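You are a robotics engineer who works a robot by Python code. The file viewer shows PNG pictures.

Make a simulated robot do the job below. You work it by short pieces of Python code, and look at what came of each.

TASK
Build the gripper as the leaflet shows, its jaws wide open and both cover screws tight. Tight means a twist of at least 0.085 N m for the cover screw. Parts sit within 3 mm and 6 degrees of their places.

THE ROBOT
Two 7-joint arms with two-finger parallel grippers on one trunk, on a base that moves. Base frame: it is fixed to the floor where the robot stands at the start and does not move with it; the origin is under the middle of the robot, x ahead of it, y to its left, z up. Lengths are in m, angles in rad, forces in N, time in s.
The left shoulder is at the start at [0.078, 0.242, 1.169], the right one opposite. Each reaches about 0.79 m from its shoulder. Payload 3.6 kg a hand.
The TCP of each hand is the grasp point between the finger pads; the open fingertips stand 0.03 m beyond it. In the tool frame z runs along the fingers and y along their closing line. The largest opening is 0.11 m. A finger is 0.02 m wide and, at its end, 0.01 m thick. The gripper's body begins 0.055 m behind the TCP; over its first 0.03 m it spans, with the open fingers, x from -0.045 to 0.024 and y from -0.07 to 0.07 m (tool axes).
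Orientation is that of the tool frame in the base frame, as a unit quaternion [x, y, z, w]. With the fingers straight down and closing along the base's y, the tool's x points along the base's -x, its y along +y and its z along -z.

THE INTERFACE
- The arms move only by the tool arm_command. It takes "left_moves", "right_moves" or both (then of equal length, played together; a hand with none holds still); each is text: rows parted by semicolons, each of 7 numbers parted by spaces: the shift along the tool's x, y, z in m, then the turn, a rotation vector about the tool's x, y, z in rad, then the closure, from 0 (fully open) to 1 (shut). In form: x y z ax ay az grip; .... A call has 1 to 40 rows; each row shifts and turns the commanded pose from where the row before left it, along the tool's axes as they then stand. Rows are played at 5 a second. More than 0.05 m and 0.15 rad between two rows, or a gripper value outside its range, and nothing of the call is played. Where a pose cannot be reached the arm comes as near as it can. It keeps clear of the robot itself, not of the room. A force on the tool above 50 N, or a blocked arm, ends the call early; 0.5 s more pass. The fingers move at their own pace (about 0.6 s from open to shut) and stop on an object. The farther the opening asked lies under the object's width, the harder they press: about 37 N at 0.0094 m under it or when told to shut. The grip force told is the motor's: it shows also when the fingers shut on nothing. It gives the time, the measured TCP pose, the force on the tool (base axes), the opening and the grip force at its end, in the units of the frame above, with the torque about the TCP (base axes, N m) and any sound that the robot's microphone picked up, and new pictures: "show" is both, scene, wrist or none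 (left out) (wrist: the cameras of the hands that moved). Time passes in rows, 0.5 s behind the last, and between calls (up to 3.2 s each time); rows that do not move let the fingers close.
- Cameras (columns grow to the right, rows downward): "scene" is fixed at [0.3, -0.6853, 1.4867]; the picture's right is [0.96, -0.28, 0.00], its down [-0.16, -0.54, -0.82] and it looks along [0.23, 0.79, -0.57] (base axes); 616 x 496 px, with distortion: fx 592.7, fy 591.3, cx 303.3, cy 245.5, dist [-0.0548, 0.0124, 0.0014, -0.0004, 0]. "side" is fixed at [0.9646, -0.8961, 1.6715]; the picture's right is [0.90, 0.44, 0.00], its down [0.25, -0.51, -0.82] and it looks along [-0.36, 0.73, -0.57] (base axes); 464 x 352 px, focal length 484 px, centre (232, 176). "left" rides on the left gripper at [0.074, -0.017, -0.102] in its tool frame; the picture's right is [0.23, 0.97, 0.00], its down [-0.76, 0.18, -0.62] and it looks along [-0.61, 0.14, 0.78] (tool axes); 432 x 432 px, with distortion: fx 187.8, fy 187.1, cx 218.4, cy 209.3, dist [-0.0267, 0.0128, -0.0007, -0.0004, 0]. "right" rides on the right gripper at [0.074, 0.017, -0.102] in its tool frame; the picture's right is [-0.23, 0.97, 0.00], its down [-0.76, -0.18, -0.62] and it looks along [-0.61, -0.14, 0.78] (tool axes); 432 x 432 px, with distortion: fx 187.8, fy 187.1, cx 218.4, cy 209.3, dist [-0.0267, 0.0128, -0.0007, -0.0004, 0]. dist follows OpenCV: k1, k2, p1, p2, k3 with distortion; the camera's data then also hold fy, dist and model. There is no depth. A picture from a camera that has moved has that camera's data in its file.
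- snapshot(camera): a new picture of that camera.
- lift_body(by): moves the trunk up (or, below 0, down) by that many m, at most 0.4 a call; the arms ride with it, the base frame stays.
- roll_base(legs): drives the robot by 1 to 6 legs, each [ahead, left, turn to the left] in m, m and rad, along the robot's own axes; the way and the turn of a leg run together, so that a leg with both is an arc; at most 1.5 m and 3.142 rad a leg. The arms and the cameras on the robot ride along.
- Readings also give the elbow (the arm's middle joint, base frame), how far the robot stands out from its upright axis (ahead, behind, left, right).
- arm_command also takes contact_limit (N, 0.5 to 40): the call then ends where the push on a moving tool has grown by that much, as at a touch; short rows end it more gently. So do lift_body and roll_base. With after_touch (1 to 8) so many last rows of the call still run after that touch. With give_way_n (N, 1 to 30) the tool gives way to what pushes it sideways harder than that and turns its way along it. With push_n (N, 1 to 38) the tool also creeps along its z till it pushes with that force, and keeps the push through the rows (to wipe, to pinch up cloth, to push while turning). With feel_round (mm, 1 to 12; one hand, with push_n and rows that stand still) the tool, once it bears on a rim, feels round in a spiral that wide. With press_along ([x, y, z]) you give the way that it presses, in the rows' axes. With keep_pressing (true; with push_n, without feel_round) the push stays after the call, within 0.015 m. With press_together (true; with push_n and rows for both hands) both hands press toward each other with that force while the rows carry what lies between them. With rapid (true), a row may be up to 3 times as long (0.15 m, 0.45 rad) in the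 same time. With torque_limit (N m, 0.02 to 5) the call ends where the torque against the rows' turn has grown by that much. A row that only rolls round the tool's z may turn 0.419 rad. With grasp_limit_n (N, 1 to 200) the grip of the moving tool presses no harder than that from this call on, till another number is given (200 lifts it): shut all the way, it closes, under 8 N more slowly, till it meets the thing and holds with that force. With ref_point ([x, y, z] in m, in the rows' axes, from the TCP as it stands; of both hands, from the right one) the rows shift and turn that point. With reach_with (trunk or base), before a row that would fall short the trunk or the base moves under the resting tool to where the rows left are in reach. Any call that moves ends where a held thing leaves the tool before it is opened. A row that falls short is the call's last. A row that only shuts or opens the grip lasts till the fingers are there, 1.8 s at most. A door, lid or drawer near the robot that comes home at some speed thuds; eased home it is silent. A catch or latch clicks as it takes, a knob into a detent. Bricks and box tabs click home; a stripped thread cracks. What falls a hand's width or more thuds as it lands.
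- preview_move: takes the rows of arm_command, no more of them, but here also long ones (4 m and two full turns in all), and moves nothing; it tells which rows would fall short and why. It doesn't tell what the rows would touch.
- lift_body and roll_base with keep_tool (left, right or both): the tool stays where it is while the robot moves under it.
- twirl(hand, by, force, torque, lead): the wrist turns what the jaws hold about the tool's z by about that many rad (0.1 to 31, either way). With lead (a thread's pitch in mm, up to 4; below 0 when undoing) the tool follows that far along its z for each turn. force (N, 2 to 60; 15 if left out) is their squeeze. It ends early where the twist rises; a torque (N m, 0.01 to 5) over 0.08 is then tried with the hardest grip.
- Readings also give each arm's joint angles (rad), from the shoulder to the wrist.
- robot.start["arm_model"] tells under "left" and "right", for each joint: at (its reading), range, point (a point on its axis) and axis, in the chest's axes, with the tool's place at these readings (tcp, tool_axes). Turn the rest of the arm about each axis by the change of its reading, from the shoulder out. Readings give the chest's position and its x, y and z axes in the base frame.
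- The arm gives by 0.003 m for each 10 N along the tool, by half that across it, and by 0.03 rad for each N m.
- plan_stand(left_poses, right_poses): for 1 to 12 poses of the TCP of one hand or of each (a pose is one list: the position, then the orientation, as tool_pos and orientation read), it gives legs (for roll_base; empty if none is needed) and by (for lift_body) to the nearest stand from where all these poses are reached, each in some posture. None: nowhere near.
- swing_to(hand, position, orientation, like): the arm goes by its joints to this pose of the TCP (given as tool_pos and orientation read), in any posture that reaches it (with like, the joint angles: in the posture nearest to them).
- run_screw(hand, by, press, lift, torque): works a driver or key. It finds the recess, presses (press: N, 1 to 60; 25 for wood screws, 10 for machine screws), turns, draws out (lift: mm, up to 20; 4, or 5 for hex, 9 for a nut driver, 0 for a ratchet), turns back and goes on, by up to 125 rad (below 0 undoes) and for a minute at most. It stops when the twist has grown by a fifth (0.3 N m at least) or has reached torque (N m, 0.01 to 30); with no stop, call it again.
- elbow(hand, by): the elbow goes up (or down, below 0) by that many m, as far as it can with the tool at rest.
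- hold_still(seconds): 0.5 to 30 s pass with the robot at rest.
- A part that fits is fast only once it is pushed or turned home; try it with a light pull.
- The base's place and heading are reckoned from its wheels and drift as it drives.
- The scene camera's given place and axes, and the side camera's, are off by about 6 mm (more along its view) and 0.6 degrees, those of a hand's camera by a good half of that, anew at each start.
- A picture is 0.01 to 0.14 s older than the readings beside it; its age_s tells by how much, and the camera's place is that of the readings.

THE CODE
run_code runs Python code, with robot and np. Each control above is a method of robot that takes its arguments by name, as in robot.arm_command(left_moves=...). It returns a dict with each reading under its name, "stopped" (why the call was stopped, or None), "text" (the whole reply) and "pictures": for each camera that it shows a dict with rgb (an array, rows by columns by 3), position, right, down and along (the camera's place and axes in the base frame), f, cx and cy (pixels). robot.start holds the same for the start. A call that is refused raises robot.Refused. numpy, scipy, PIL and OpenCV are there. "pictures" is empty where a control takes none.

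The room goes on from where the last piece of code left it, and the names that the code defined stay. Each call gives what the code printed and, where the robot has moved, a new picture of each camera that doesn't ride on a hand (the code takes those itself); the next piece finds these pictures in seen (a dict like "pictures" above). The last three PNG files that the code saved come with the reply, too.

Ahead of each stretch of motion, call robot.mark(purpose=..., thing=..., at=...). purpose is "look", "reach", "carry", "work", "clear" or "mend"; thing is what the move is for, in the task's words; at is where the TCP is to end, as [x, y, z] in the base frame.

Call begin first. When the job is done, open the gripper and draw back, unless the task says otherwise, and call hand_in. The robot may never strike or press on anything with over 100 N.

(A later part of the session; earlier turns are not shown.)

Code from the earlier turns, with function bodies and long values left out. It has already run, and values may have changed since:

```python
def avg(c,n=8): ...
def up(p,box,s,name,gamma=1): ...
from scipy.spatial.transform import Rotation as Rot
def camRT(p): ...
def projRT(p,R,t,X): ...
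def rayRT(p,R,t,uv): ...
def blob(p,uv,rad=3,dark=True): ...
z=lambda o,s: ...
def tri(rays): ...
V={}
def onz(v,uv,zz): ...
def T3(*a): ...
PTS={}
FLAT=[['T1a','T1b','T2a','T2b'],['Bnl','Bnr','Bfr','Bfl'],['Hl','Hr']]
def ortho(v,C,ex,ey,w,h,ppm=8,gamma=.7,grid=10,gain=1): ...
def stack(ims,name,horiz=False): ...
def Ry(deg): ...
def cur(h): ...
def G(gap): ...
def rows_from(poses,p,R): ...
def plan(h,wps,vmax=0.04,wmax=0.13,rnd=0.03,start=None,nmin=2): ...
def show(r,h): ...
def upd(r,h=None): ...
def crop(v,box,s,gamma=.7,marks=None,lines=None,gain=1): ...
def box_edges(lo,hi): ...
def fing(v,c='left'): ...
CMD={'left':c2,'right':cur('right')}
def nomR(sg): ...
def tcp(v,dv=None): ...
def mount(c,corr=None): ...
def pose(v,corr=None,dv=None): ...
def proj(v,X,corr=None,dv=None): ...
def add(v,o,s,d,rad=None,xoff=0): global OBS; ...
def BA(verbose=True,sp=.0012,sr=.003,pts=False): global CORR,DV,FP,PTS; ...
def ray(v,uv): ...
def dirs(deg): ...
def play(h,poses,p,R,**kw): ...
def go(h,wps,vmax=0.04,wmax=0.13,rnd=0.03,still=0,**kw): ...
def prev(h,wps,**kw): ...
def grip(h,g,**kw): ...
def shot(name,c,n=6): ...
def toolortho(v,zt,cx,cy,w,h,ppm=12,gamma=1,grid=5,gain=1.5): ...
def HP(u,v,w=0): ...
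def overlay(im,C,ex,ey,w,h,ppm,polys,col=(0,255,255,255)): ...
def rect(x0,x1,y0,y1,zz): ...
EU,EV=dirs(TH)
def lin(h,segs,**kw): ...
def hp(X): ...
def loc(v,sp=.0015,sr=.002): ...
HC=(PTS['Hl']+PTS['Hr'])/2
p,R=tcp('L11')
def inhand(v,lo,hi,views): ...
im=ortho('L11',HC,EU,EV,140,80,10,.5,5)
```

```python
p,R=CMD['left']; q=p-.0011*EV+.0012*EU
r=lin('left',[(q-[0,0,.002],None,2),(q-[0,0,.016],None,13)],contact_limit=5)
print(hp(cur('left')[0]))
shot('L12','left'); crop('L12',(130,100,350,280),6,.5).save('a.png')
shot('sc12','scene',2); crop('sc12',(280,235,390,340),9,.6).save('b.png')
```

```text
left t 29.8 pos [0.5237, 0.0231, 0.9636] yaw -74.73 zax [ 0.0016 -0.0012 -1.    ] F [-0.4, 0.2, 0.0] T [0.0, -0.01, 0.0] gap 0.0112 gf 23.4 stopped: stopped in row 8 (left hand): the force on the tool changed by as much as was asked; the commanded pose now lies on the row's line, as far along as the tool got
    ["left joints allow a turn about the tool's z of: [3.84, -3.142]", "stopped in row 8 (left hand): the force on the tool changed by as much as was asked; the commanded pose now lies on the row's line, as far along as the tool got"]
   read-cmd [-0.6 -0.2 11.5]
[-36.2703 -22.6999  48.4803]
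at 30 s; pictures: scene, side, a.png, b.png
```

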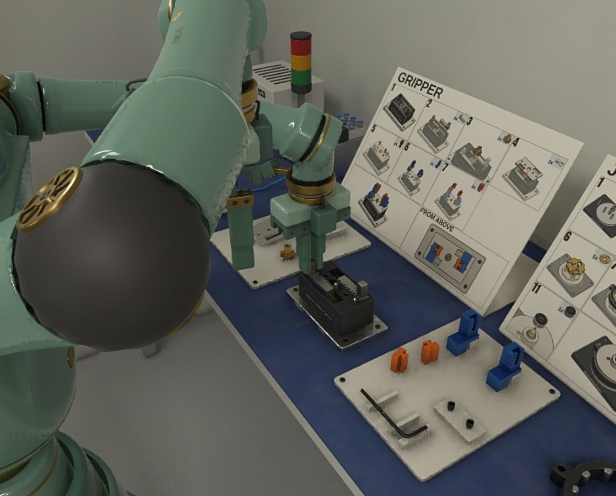

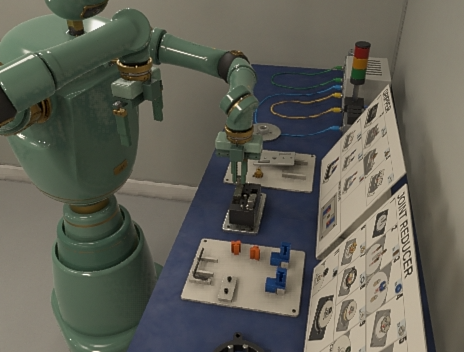

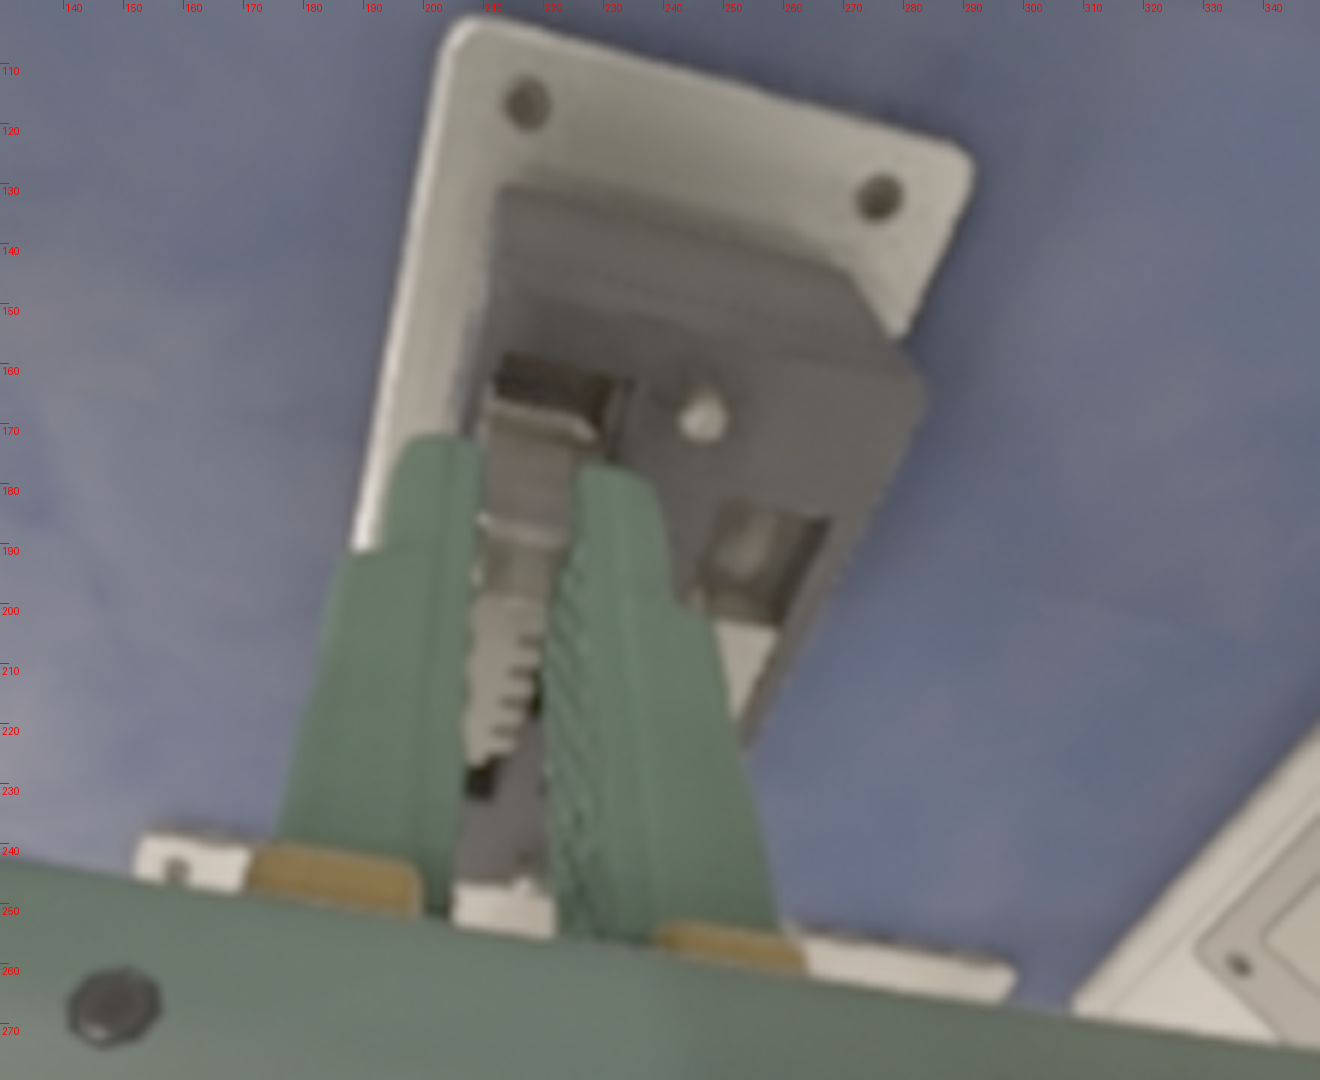

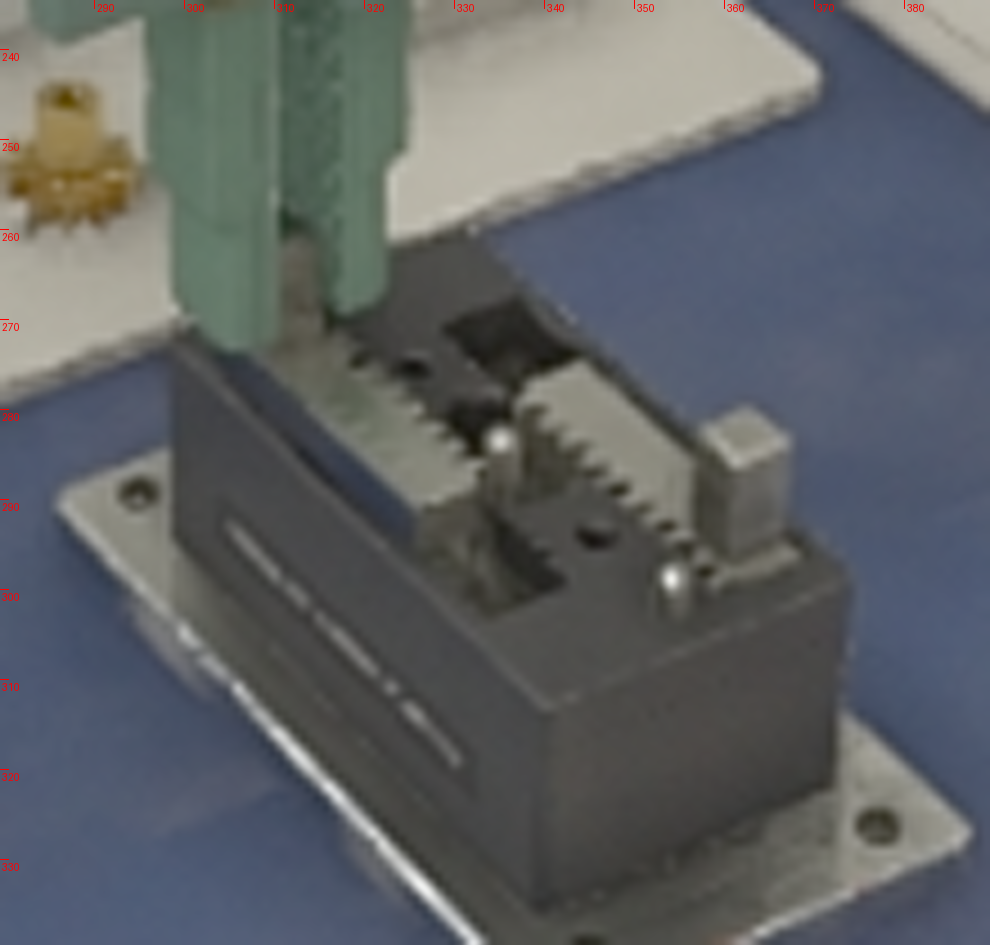

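```python
CMD['left']=(np.array([*CMD['left'][0][:2],HC[2]+.0475]),CMD['left'][1]); V['L12']['cmd']=CMD['left']
add('L12',(130,100),6,{'Bnl':(527,104),'Bfl':(879,198)},5)
add('L12',(130,100),6,{'K2':(834,518),'K4':(493,802),'K5':(637,378),'K6':(502,352),'T2a':(177,871)})
add('L5',(0,0),3,{'K6':(526,52)})
FLAT[2]+=['K5','K6']
PTS['K5']=HP(-50.2,-9.2);PTS['K6']=HP(-50.2,-27.3)
BA()
HC=(PTS['Hl']+PTS['Hr'])/2; print(HC,[(n,hp(PTS[n]).round(1).tolist()) for n in['K1','K2','K3','K4','K5','K6','Hl','Hr','Bnl','Bfl','Bnr','Bfr']])
p,R=tcp('L12'); print(hp(p),hp(tcp('L11')[0]),hp(CMD['left'][0]))
im=ortho('L12',HC,EU,EV,140,80,10,.5,5)
overlay(im,HC,EU,EV,140,80,10,[p+R.apply(rect(-54,10,-5.6,11,47.5))])
overlay(im,HC,EU,EV,140,80,10,[np.array([HP(*a) for a in rect(-50.2,36,-27.3,-9.3,0)*1000])],(255,0,0,255)).save('a.png')
```

```text
scene [ 3.7 -0.8  3.9 -1.9  0.6  8.2] [2.8 2.6 3.3 2.4 2.8 2.9]
side [-1.6  2.6 -0.2 -3.2 -3.6  9. ] [3.7 4.1 4.8 3.  2.8 3.4]
left [ 2.1  0.9  3.1 -2.   1.  -6.2] [0.5 0.4 1.  2.3 2.1 2.3]
right [-3.8  1.9  1.1  2.1  0.6  0.7] [2.4 1.9 1.8 3.6 4.1 3.3]
FP [0.0094 0.0297 0.0011]
L1 fit [-1.4  1.4  0.2  0.5  0.9  2.1] read [-0.1  0.3  0.1] [0.8 1.8 3.5] cam [-2.   0.3 -1.3] [1.2 0.6 4. ]
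L11 fit [ 0.8  1.5 -1.3  0.   0.8  3.5] read [ 0.4  0.7 -0.9] [ 0.7 -5.6  3.6] cam [-0.8  0.3 -0.5] [ 0.4 -7.4  3.4]
L12 fit [-0.2 -0.   0.8  1.1  0.6  4. ] read [-0.6 -0.2  1. ] [-1.2 -1.6  4.8] cam [-0.7 -0.9  1.4] [-2.8 -3.5  5. ]
L2 fit [ 0.2 -0.2 -0.8  1.  -0.3 -2.4] read [ 1.8 -0.8  1. ] [ 2.4  0.6 -0.8] cam [ 1.3 -2.9  0.6] [ 2.7  2.2 -3.4]
L3 fit [ 0.2 -0.2  0.4 -0.2 -0.3  0. ] read [-0.1 -0.3  2. ] [ 0.  -0.  -0.1] cam [-0.1 -1.6 -0.6] [-0.8 -4.1 -0.5]
L4 fit [ 0.  -0.6  0.9  0.  -0.4 -0.6] read [ 0.  -0.8  1.5] [-0.3  2.8 -1.6] cam [ 0.2 -1.7  1.5] [-3.2  1.9 -1.8]
L5 fit [-0.7 -1.7  0.4 -4.1 -2.2 -1.2] read [-1.8 -2.7  1.8] [-2.4 -3.2 -0.4] cam [ 0.1 -3.6  1. ] [-3.6 -4.2 -0.4]
L6 fit [ 0.2 -0.8 -0.4 -0.3 -0.2 -0.7] read [ 0.6 -1.1  1.7] [-2.8 -0.4  1.2] cam [ 0.1 -1.8  1.6] [-3.8 -1.1  0.3]
L7 fit [-0.3  0.5 -0.9 -0.2 -0.1 -0.3] read [-0.4 -0.4  1. ] [-0.8 -4.4 -0.4] cam [-1.2 -1.1  0.8] [-4.3 -4.6 -0.4]
L8 fit [-0.5  2.4  2.3  0.8 -0.1 -1. ] read [-0.4  1.9  4.9] [0.  0.  1.1] cam [1.  0.3 3. ] [ 1.8 -0.1 -0.6]
L9 fit [ 0.7 -1.7 -0.5 -0.3 -0.3 -0.3] read [ 1.4 -3.   0.4] [ 0.5 -4.  -1.5] cam [ 2.1 -2.7 -0.1] [ 1.1 -4.4 -0.5]
left0 fit [-0.3  0.4  0.6  0.3  0.6 -0.4] read [0. 0. 0.] [0. 0. 0.] cam [ 0.4 -2.1 -0.9] [ 1.1 -0.7  1.6]
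right0 fit [ 0.5  0.4 -0.2 -1.   0.4 -0.4] read [0. 0. 0.] [0. 0. 0.] cam [ 0.5 -0.3 -1.7] [ 0.8 -3.6  0. ]
rms 0.25001675420170755
   L1 S2b [ 1.1761 -0.0587]
   L8 S2c [-0.0486  1.3862]
   L9 S1c [-0.0791  1.2757]
   left0 fing-1-1 [0.1443 0.8515]
   left0 fing11 [-0.173   0.8527]
   L1 fing11 [ 0.679  -0.1404]
   L3 fing-11 [0.018  0.8675]
   L3 fing11 [0.0911 1.2655]
   L3 fing1-1 [0.267  1.2446]
[ 0.5547 -0.0059  0.9154] [('K1', [-35.9, 9.5, -0.0]), ('K2', [-36.4, 27.8, -0.1]), ('K3', [35.9, -27.4, -0.0]), ('K4', [36.1, -9.3, -0.1]), ('K5', [-50.4, -8.4, -0.1]), ('K6', [-50.4, -27.5, 0.0]), ('Hl', [-27.9, 0.1, -0.0]), ('Hr', [27.9, -0.1, 0.0]), ('Bnl', [-72.1, -29.1, -44.9]), ('Bfl', [-72.1, 30.3, -44.7]), ('Bnr', [71.3, -29.2, -44.8]), ('Bfr', [71.9, 29.5, -44.8])]
[-36.1388 -22.0562  48.0505] [-38.5444 -19.6257  51.408 ] [-36.1092 -21.875   47.2215]
at 30 s; pictures: a.png
```

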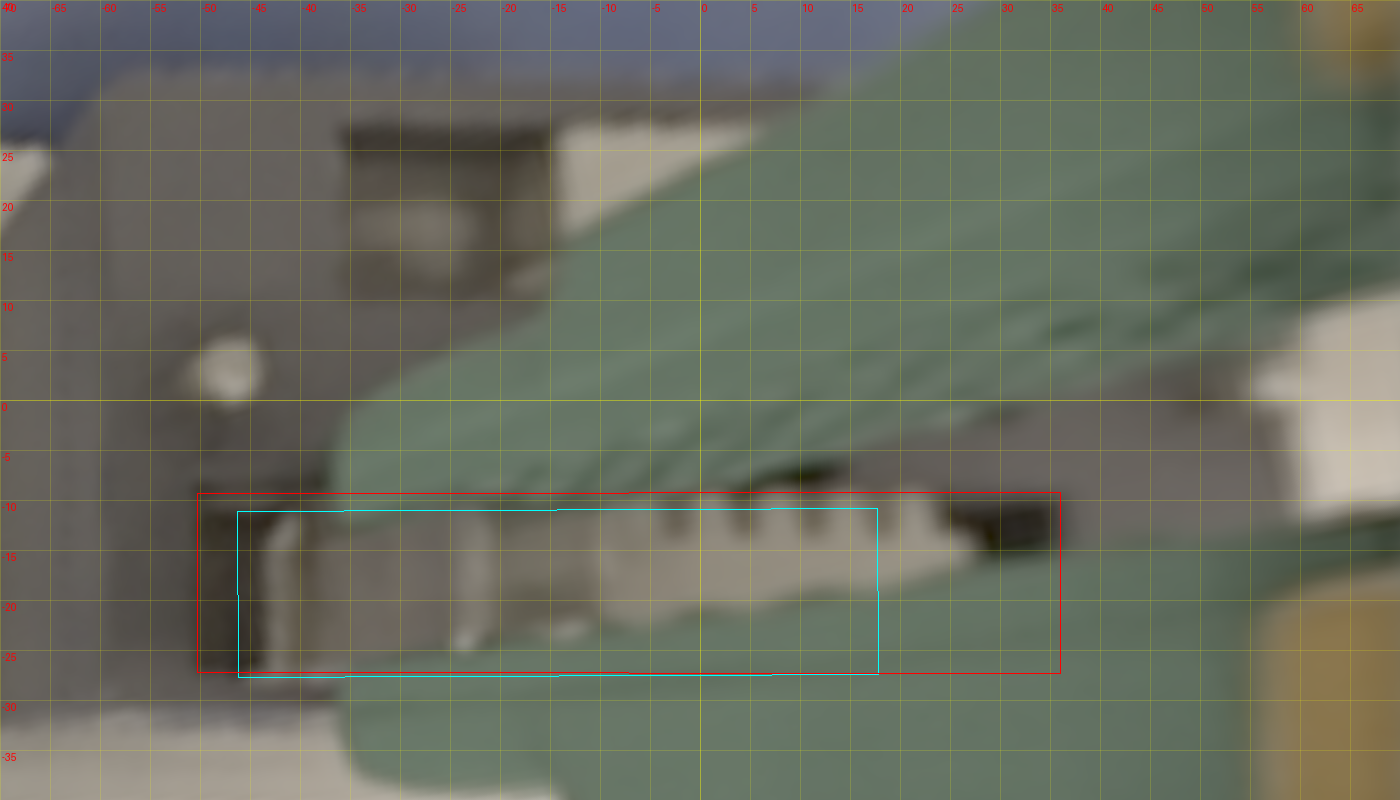

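```python
p,R=CMD['left']; q=p+.0011*EV-.0012*EU
r=lin('left',[(q+[0,0,.0004],None,2),(q-[0,0,.0105],None,11)],contact_limit=5)
print(hp(cur('left')[0]))
shot('L13','left'); crop('L13',(130,100,350,280),6,.5).save('a.png')
shot('sc13','scene',2); crop('sc13',(280,235,390,340),9,.6).save('b.png')
```

```text
left t 32.9 pos [0.5246, 0.0261, 0.9545] yaw -74.80 zax [ 0.0048 -0.0036 -1.    ] F [1.2, -1.1, 0.1] T [-0.02, -0.07, 0.0] gap 0.0112 gf 23.7 stopped: None
    ["left joints allow a turn about the tool's z of: [3.84, -3.142]"]
   read-cmd [-0.4  1.4  2.4]
[-38.7443 -20.8291  39.1018]
at 33 s; pictures: scene, side, a.png, b.png
```

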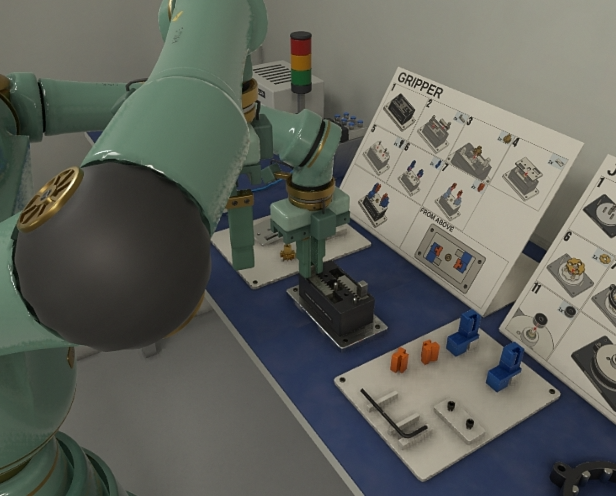

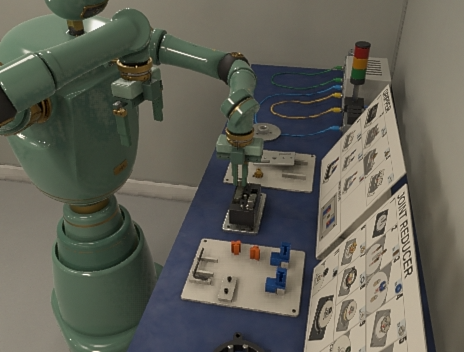

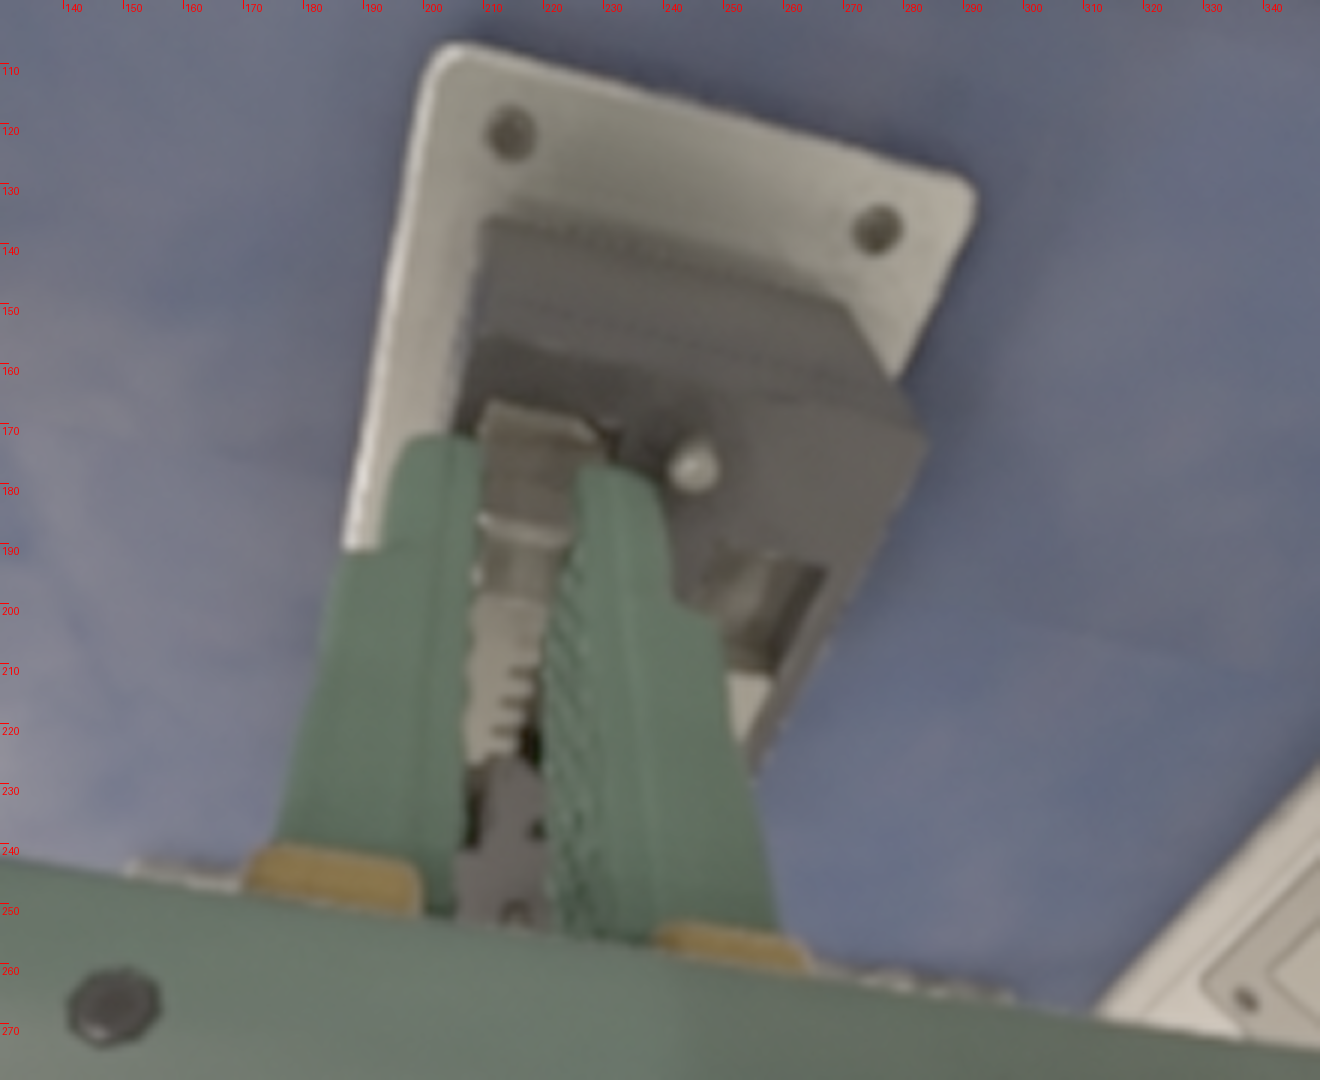

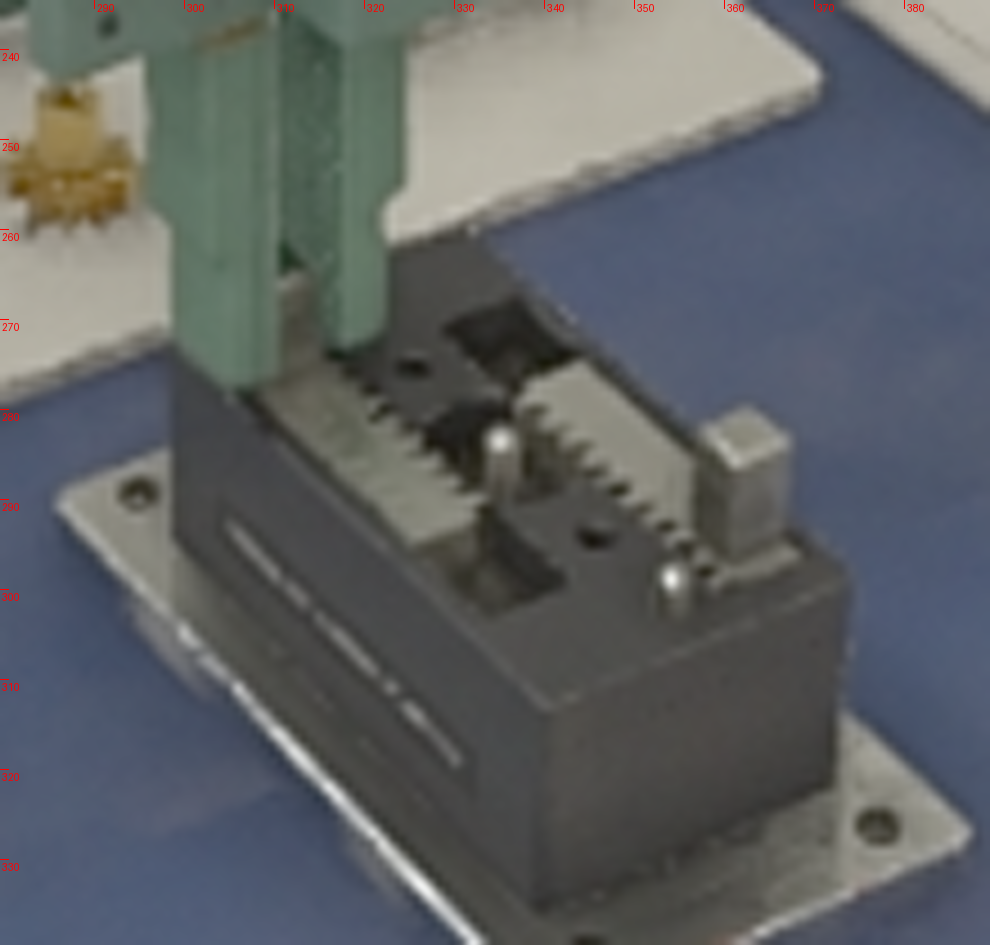

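```python
add('L13',(130,100),6,{'Bnl':(511,133),'Bfl':(877,230)},5)
add('L13',(130,100),6,{'K2':(828,568),'K4':(477,851),'K5':(623,427)})
loc('L13',.002)
print(hp(CMD['left'][0]))
stack([ortho('L13',HC,EU,EV,140,76,10,.5,5),ortho('sc13',HC,EU,EV,140,76,10,.6,5)],'a.png')
```

```text
L13 dv [ 0.31  1.59  1.11 -0.3   0.68  5.39] res [[-0.0, -0.1], [-0.2, -0.0], [0.6, -0.2], [0.3, 0.1], [-0.3, 0.2]] tcp(h) [-38.76 -20.07  37.83]
[-37.3092 -20.775   36.7215]
at 33 s; pictures: a.png
```

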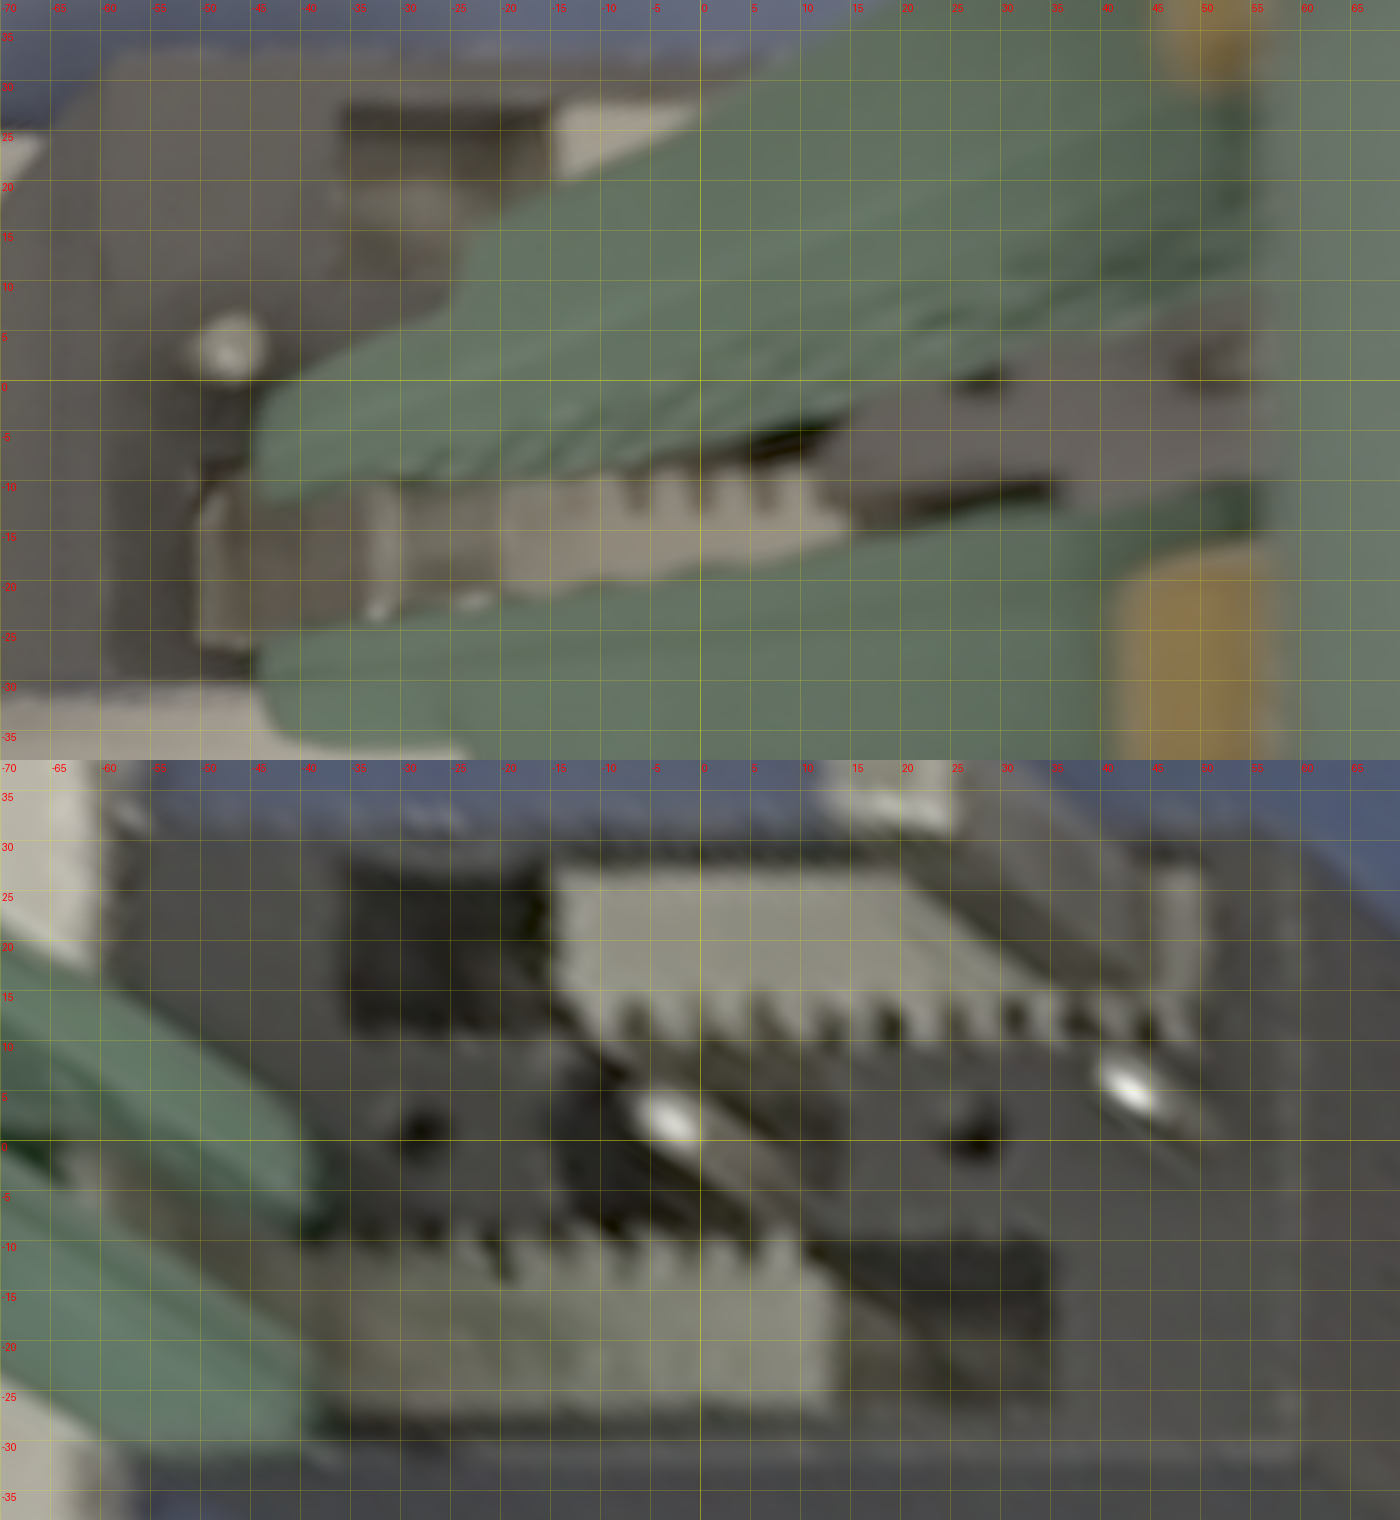

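```python
CMD['left']=(CMD['left'][0]+[0,0,.0008],Rot.from_rotvec([0,0,.003])*CMD['left'][1])
robot.mark(purpose='clear',thing='second rack',at=(CMD['left'][0]+[0,0,.035]).tolist())
grip('left',G(.017))
p,R=CMD['left']; pp=PTS['Pin'].copy(); zt=PTS['T1a'][2]; print(pp,zt)
gP=np.array([pp[0],pp[1],zt+.008+.0035+.03])
robot.mark(purpose='reach',thing='pinion',at=gP.tolist())
go('left',[(p+[0,0,.04],R,G(.019)),(gP+[0,0,.06],Ry(12),G(.034)),(gP+[0,0,.022],Ry(15),G(.034))],vmax=.035,rnd=.03); shot('L14','left')
crop('L14',(130,60,350,260),5,.8).save('a.png')
shot('sc14','scene',2); crop('sc14',(280,235,390,340),9,.6).save('b.png')
```

```text
left t 33.5 pos [0.5246, 0.0261, 0.9537] yaw -74.73 zax [-0.0044  0.0008 -1.    ] F [-1.2, -1.0, 0.2] T [0.0, 0.03, 0.0] gap 0.0173 gf 0.1 stopped: None
    ["left joints allow a turn about the tool's z of: [3.84, -3.142]"]
   read-cmd [-0.4  1.4  0.8]
[0.5216 0.1574 0.8893] 0.8663853801481401
left t 37.1 pos [0.521, 0.1579, 0.9301] yaw 14.93 zax [ 0.  0. -1.] F [-0.7, 0.3, -0.1] T [0.01, -0.02, 0.0] gap 0.033 gf 0.1 stopped: None
    ["left joints allow a turn about the tool's z of: [5.236, -1.222]"]
   read-cmd [-0.6  0.5  0.2]
at 37 s; pictures: scene, side, a.png, b.png
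```

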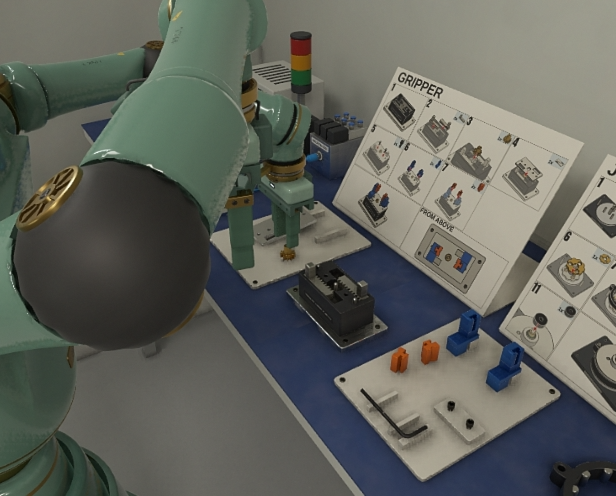

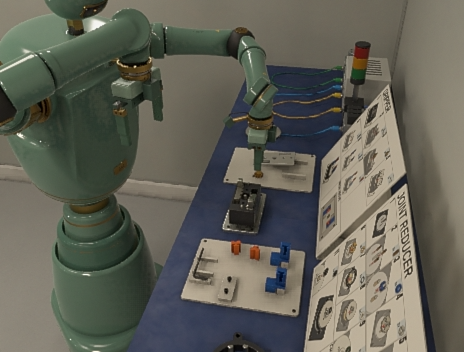

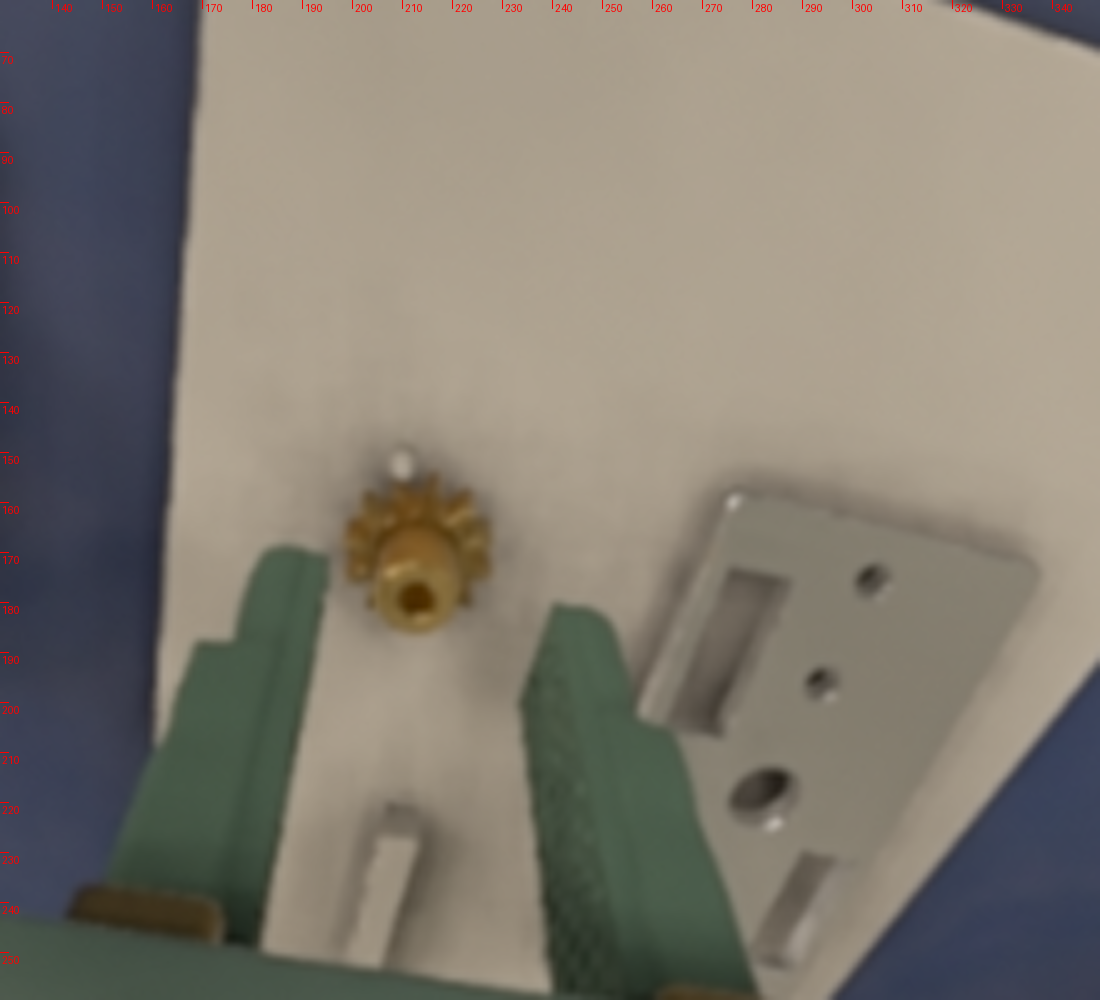

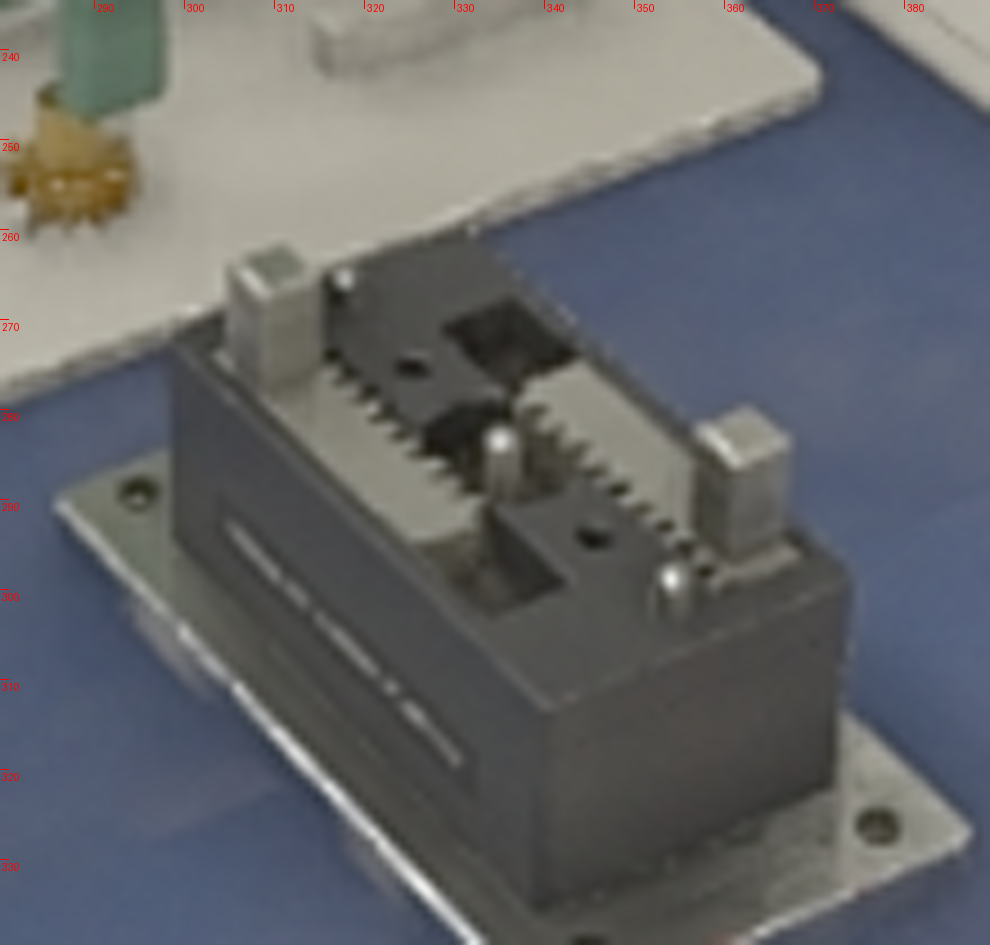

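```python
add('L14',(130,60),5,{'Pin':(416,596),'C1':(874,581),'C2':(822,684),'C3':(764,797),'S1d':(729,567),'S1a':(795,578)})
loc('L14')
print('pin in tool',tcp('L14')[1].inv().apply(PTS['Pin']-tcp('L14')[0]))
p,R=CMD['left']
lin('left',[(gP+[0,0,.008],None,2,G(.026)),(gP,None,3,G(.022)),(gP,None,1,1.0)],grasp_limit_n=25); shot('L15','left')
crop('L15',(160,130,280,240),9,.8).save('a.png')
stack([toolortho('L15',zz,0,0,44,44,14,.8,5,1.3) for v,zz in(('L15',.0335),('L15',.0186))],'b.png',True)
```

```text
L14 dv [-1.    2.06 -0.47 -0.33  0.26  0.32] res [[0.1, 0.1], [0.0, 0.1], [0.0, -0.2], [-0.1, -0.0], [-0.5, -0.6], [1.1, 0.7]] tcp(h) [-168.62    9.83   14.01]
pin in tool [-0.0004 -0.0022  0.0401]
left t 39.3 pos [0.5219, 0.1576, 0.9089] yaw 14.95 zax [-0.0022  0.0017 -1.    ] F [-0.9, -0.2, 2.2] T [0.02, 0.03, 0.0] gap 0.0128 gf 24.1 stopped: None
    ["left joints allow a turn about the tool's z of: [5.061, -1.222]"]
   read-cmd [0.3 0.2 1. ]
at 39 s; pictures: scene, side, a.png, b.png
```

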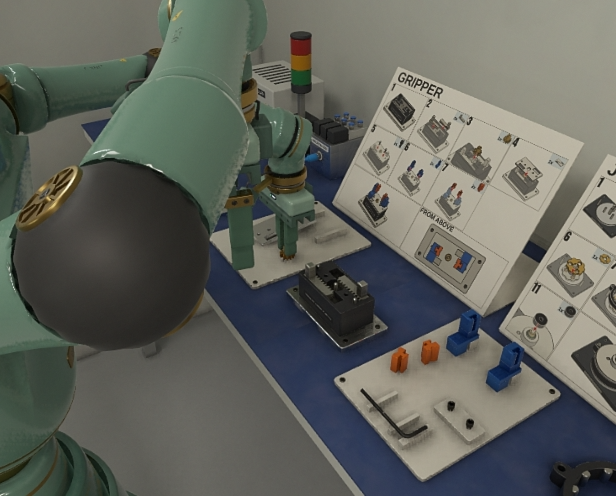

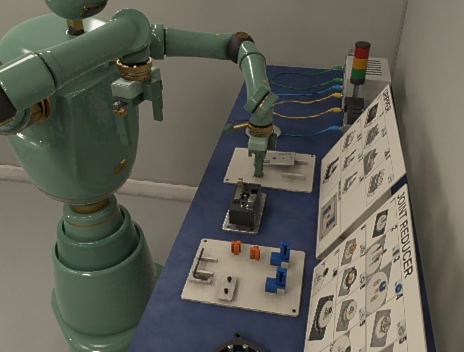

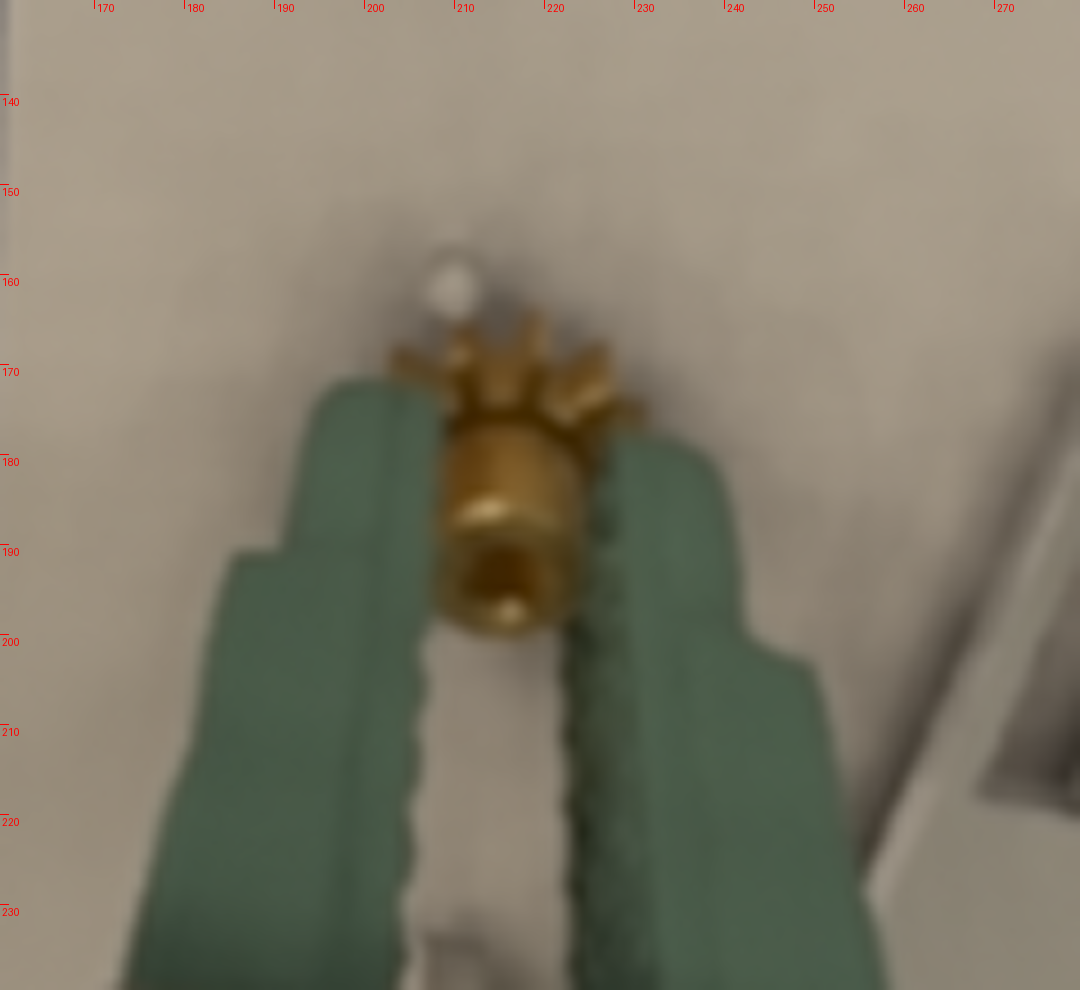

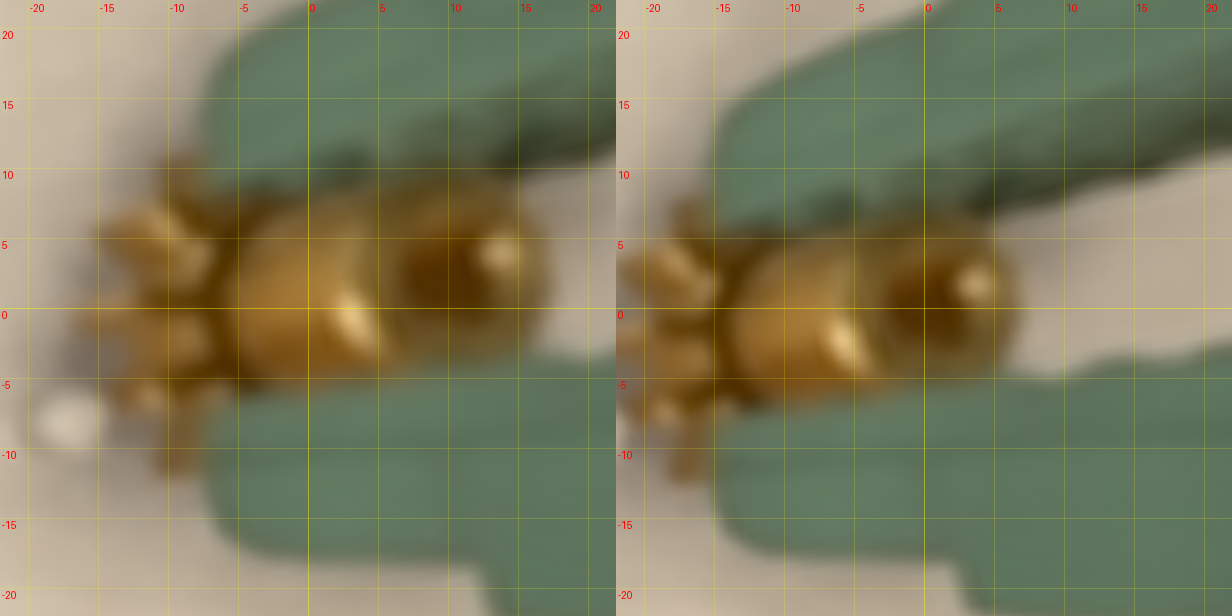

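```python
robot.mark(purpose='carry',thing='pinion',at=HP(.5,-.5,33).tolist())
p,R=CMD['left']
go('left',[(np.r_[p[:2],HC[2]+.076],R,1),(HP(.5,-.5,76),Ry(15),1),(HP(.5,-.5,54),Ry(15),1)],vmax=.03,rnd=.025)
lin('left',[(HP(.5,-.5,49),None,3)]); shot('L16','left')
crop('L16',(120,100,330,250),6,.6).save('a.png')
shot('sc16','scene',2); crop('sc16',(280,235,390,340),9,.6).save('b.png')
```

```text
left t 42.1 pos [0.5539, -0.0066, 0.9699] yaw 14.95 zax [ 0.  0. -1.] F [0.6, -0.2, -0.2] T [0.02, -0.06, 0.01] gap 0.0128 gf 24.0 stopped: None
    ["left joints allow a turn about the tool's z of: [5.236, -1.571]"]
   read-cmd [-0.5 -0.1  0.5]
left t 43.0 pos [0.5544, -0.0055, 0.9658] yaw 14.95 zax [ 0.  0. -1.] F [-0.2, -0.5, -1.1] T [0.0, 0.01, -0.01] gap 0.0128 gf 24.4 stopped: None
    ["left joints allow a turn about the tool's z of: [5.236, -1.571]"]
   read-cmd [0.  1.  1.4]
at 43 s; pictures: scene, side, a.png, b.png
```

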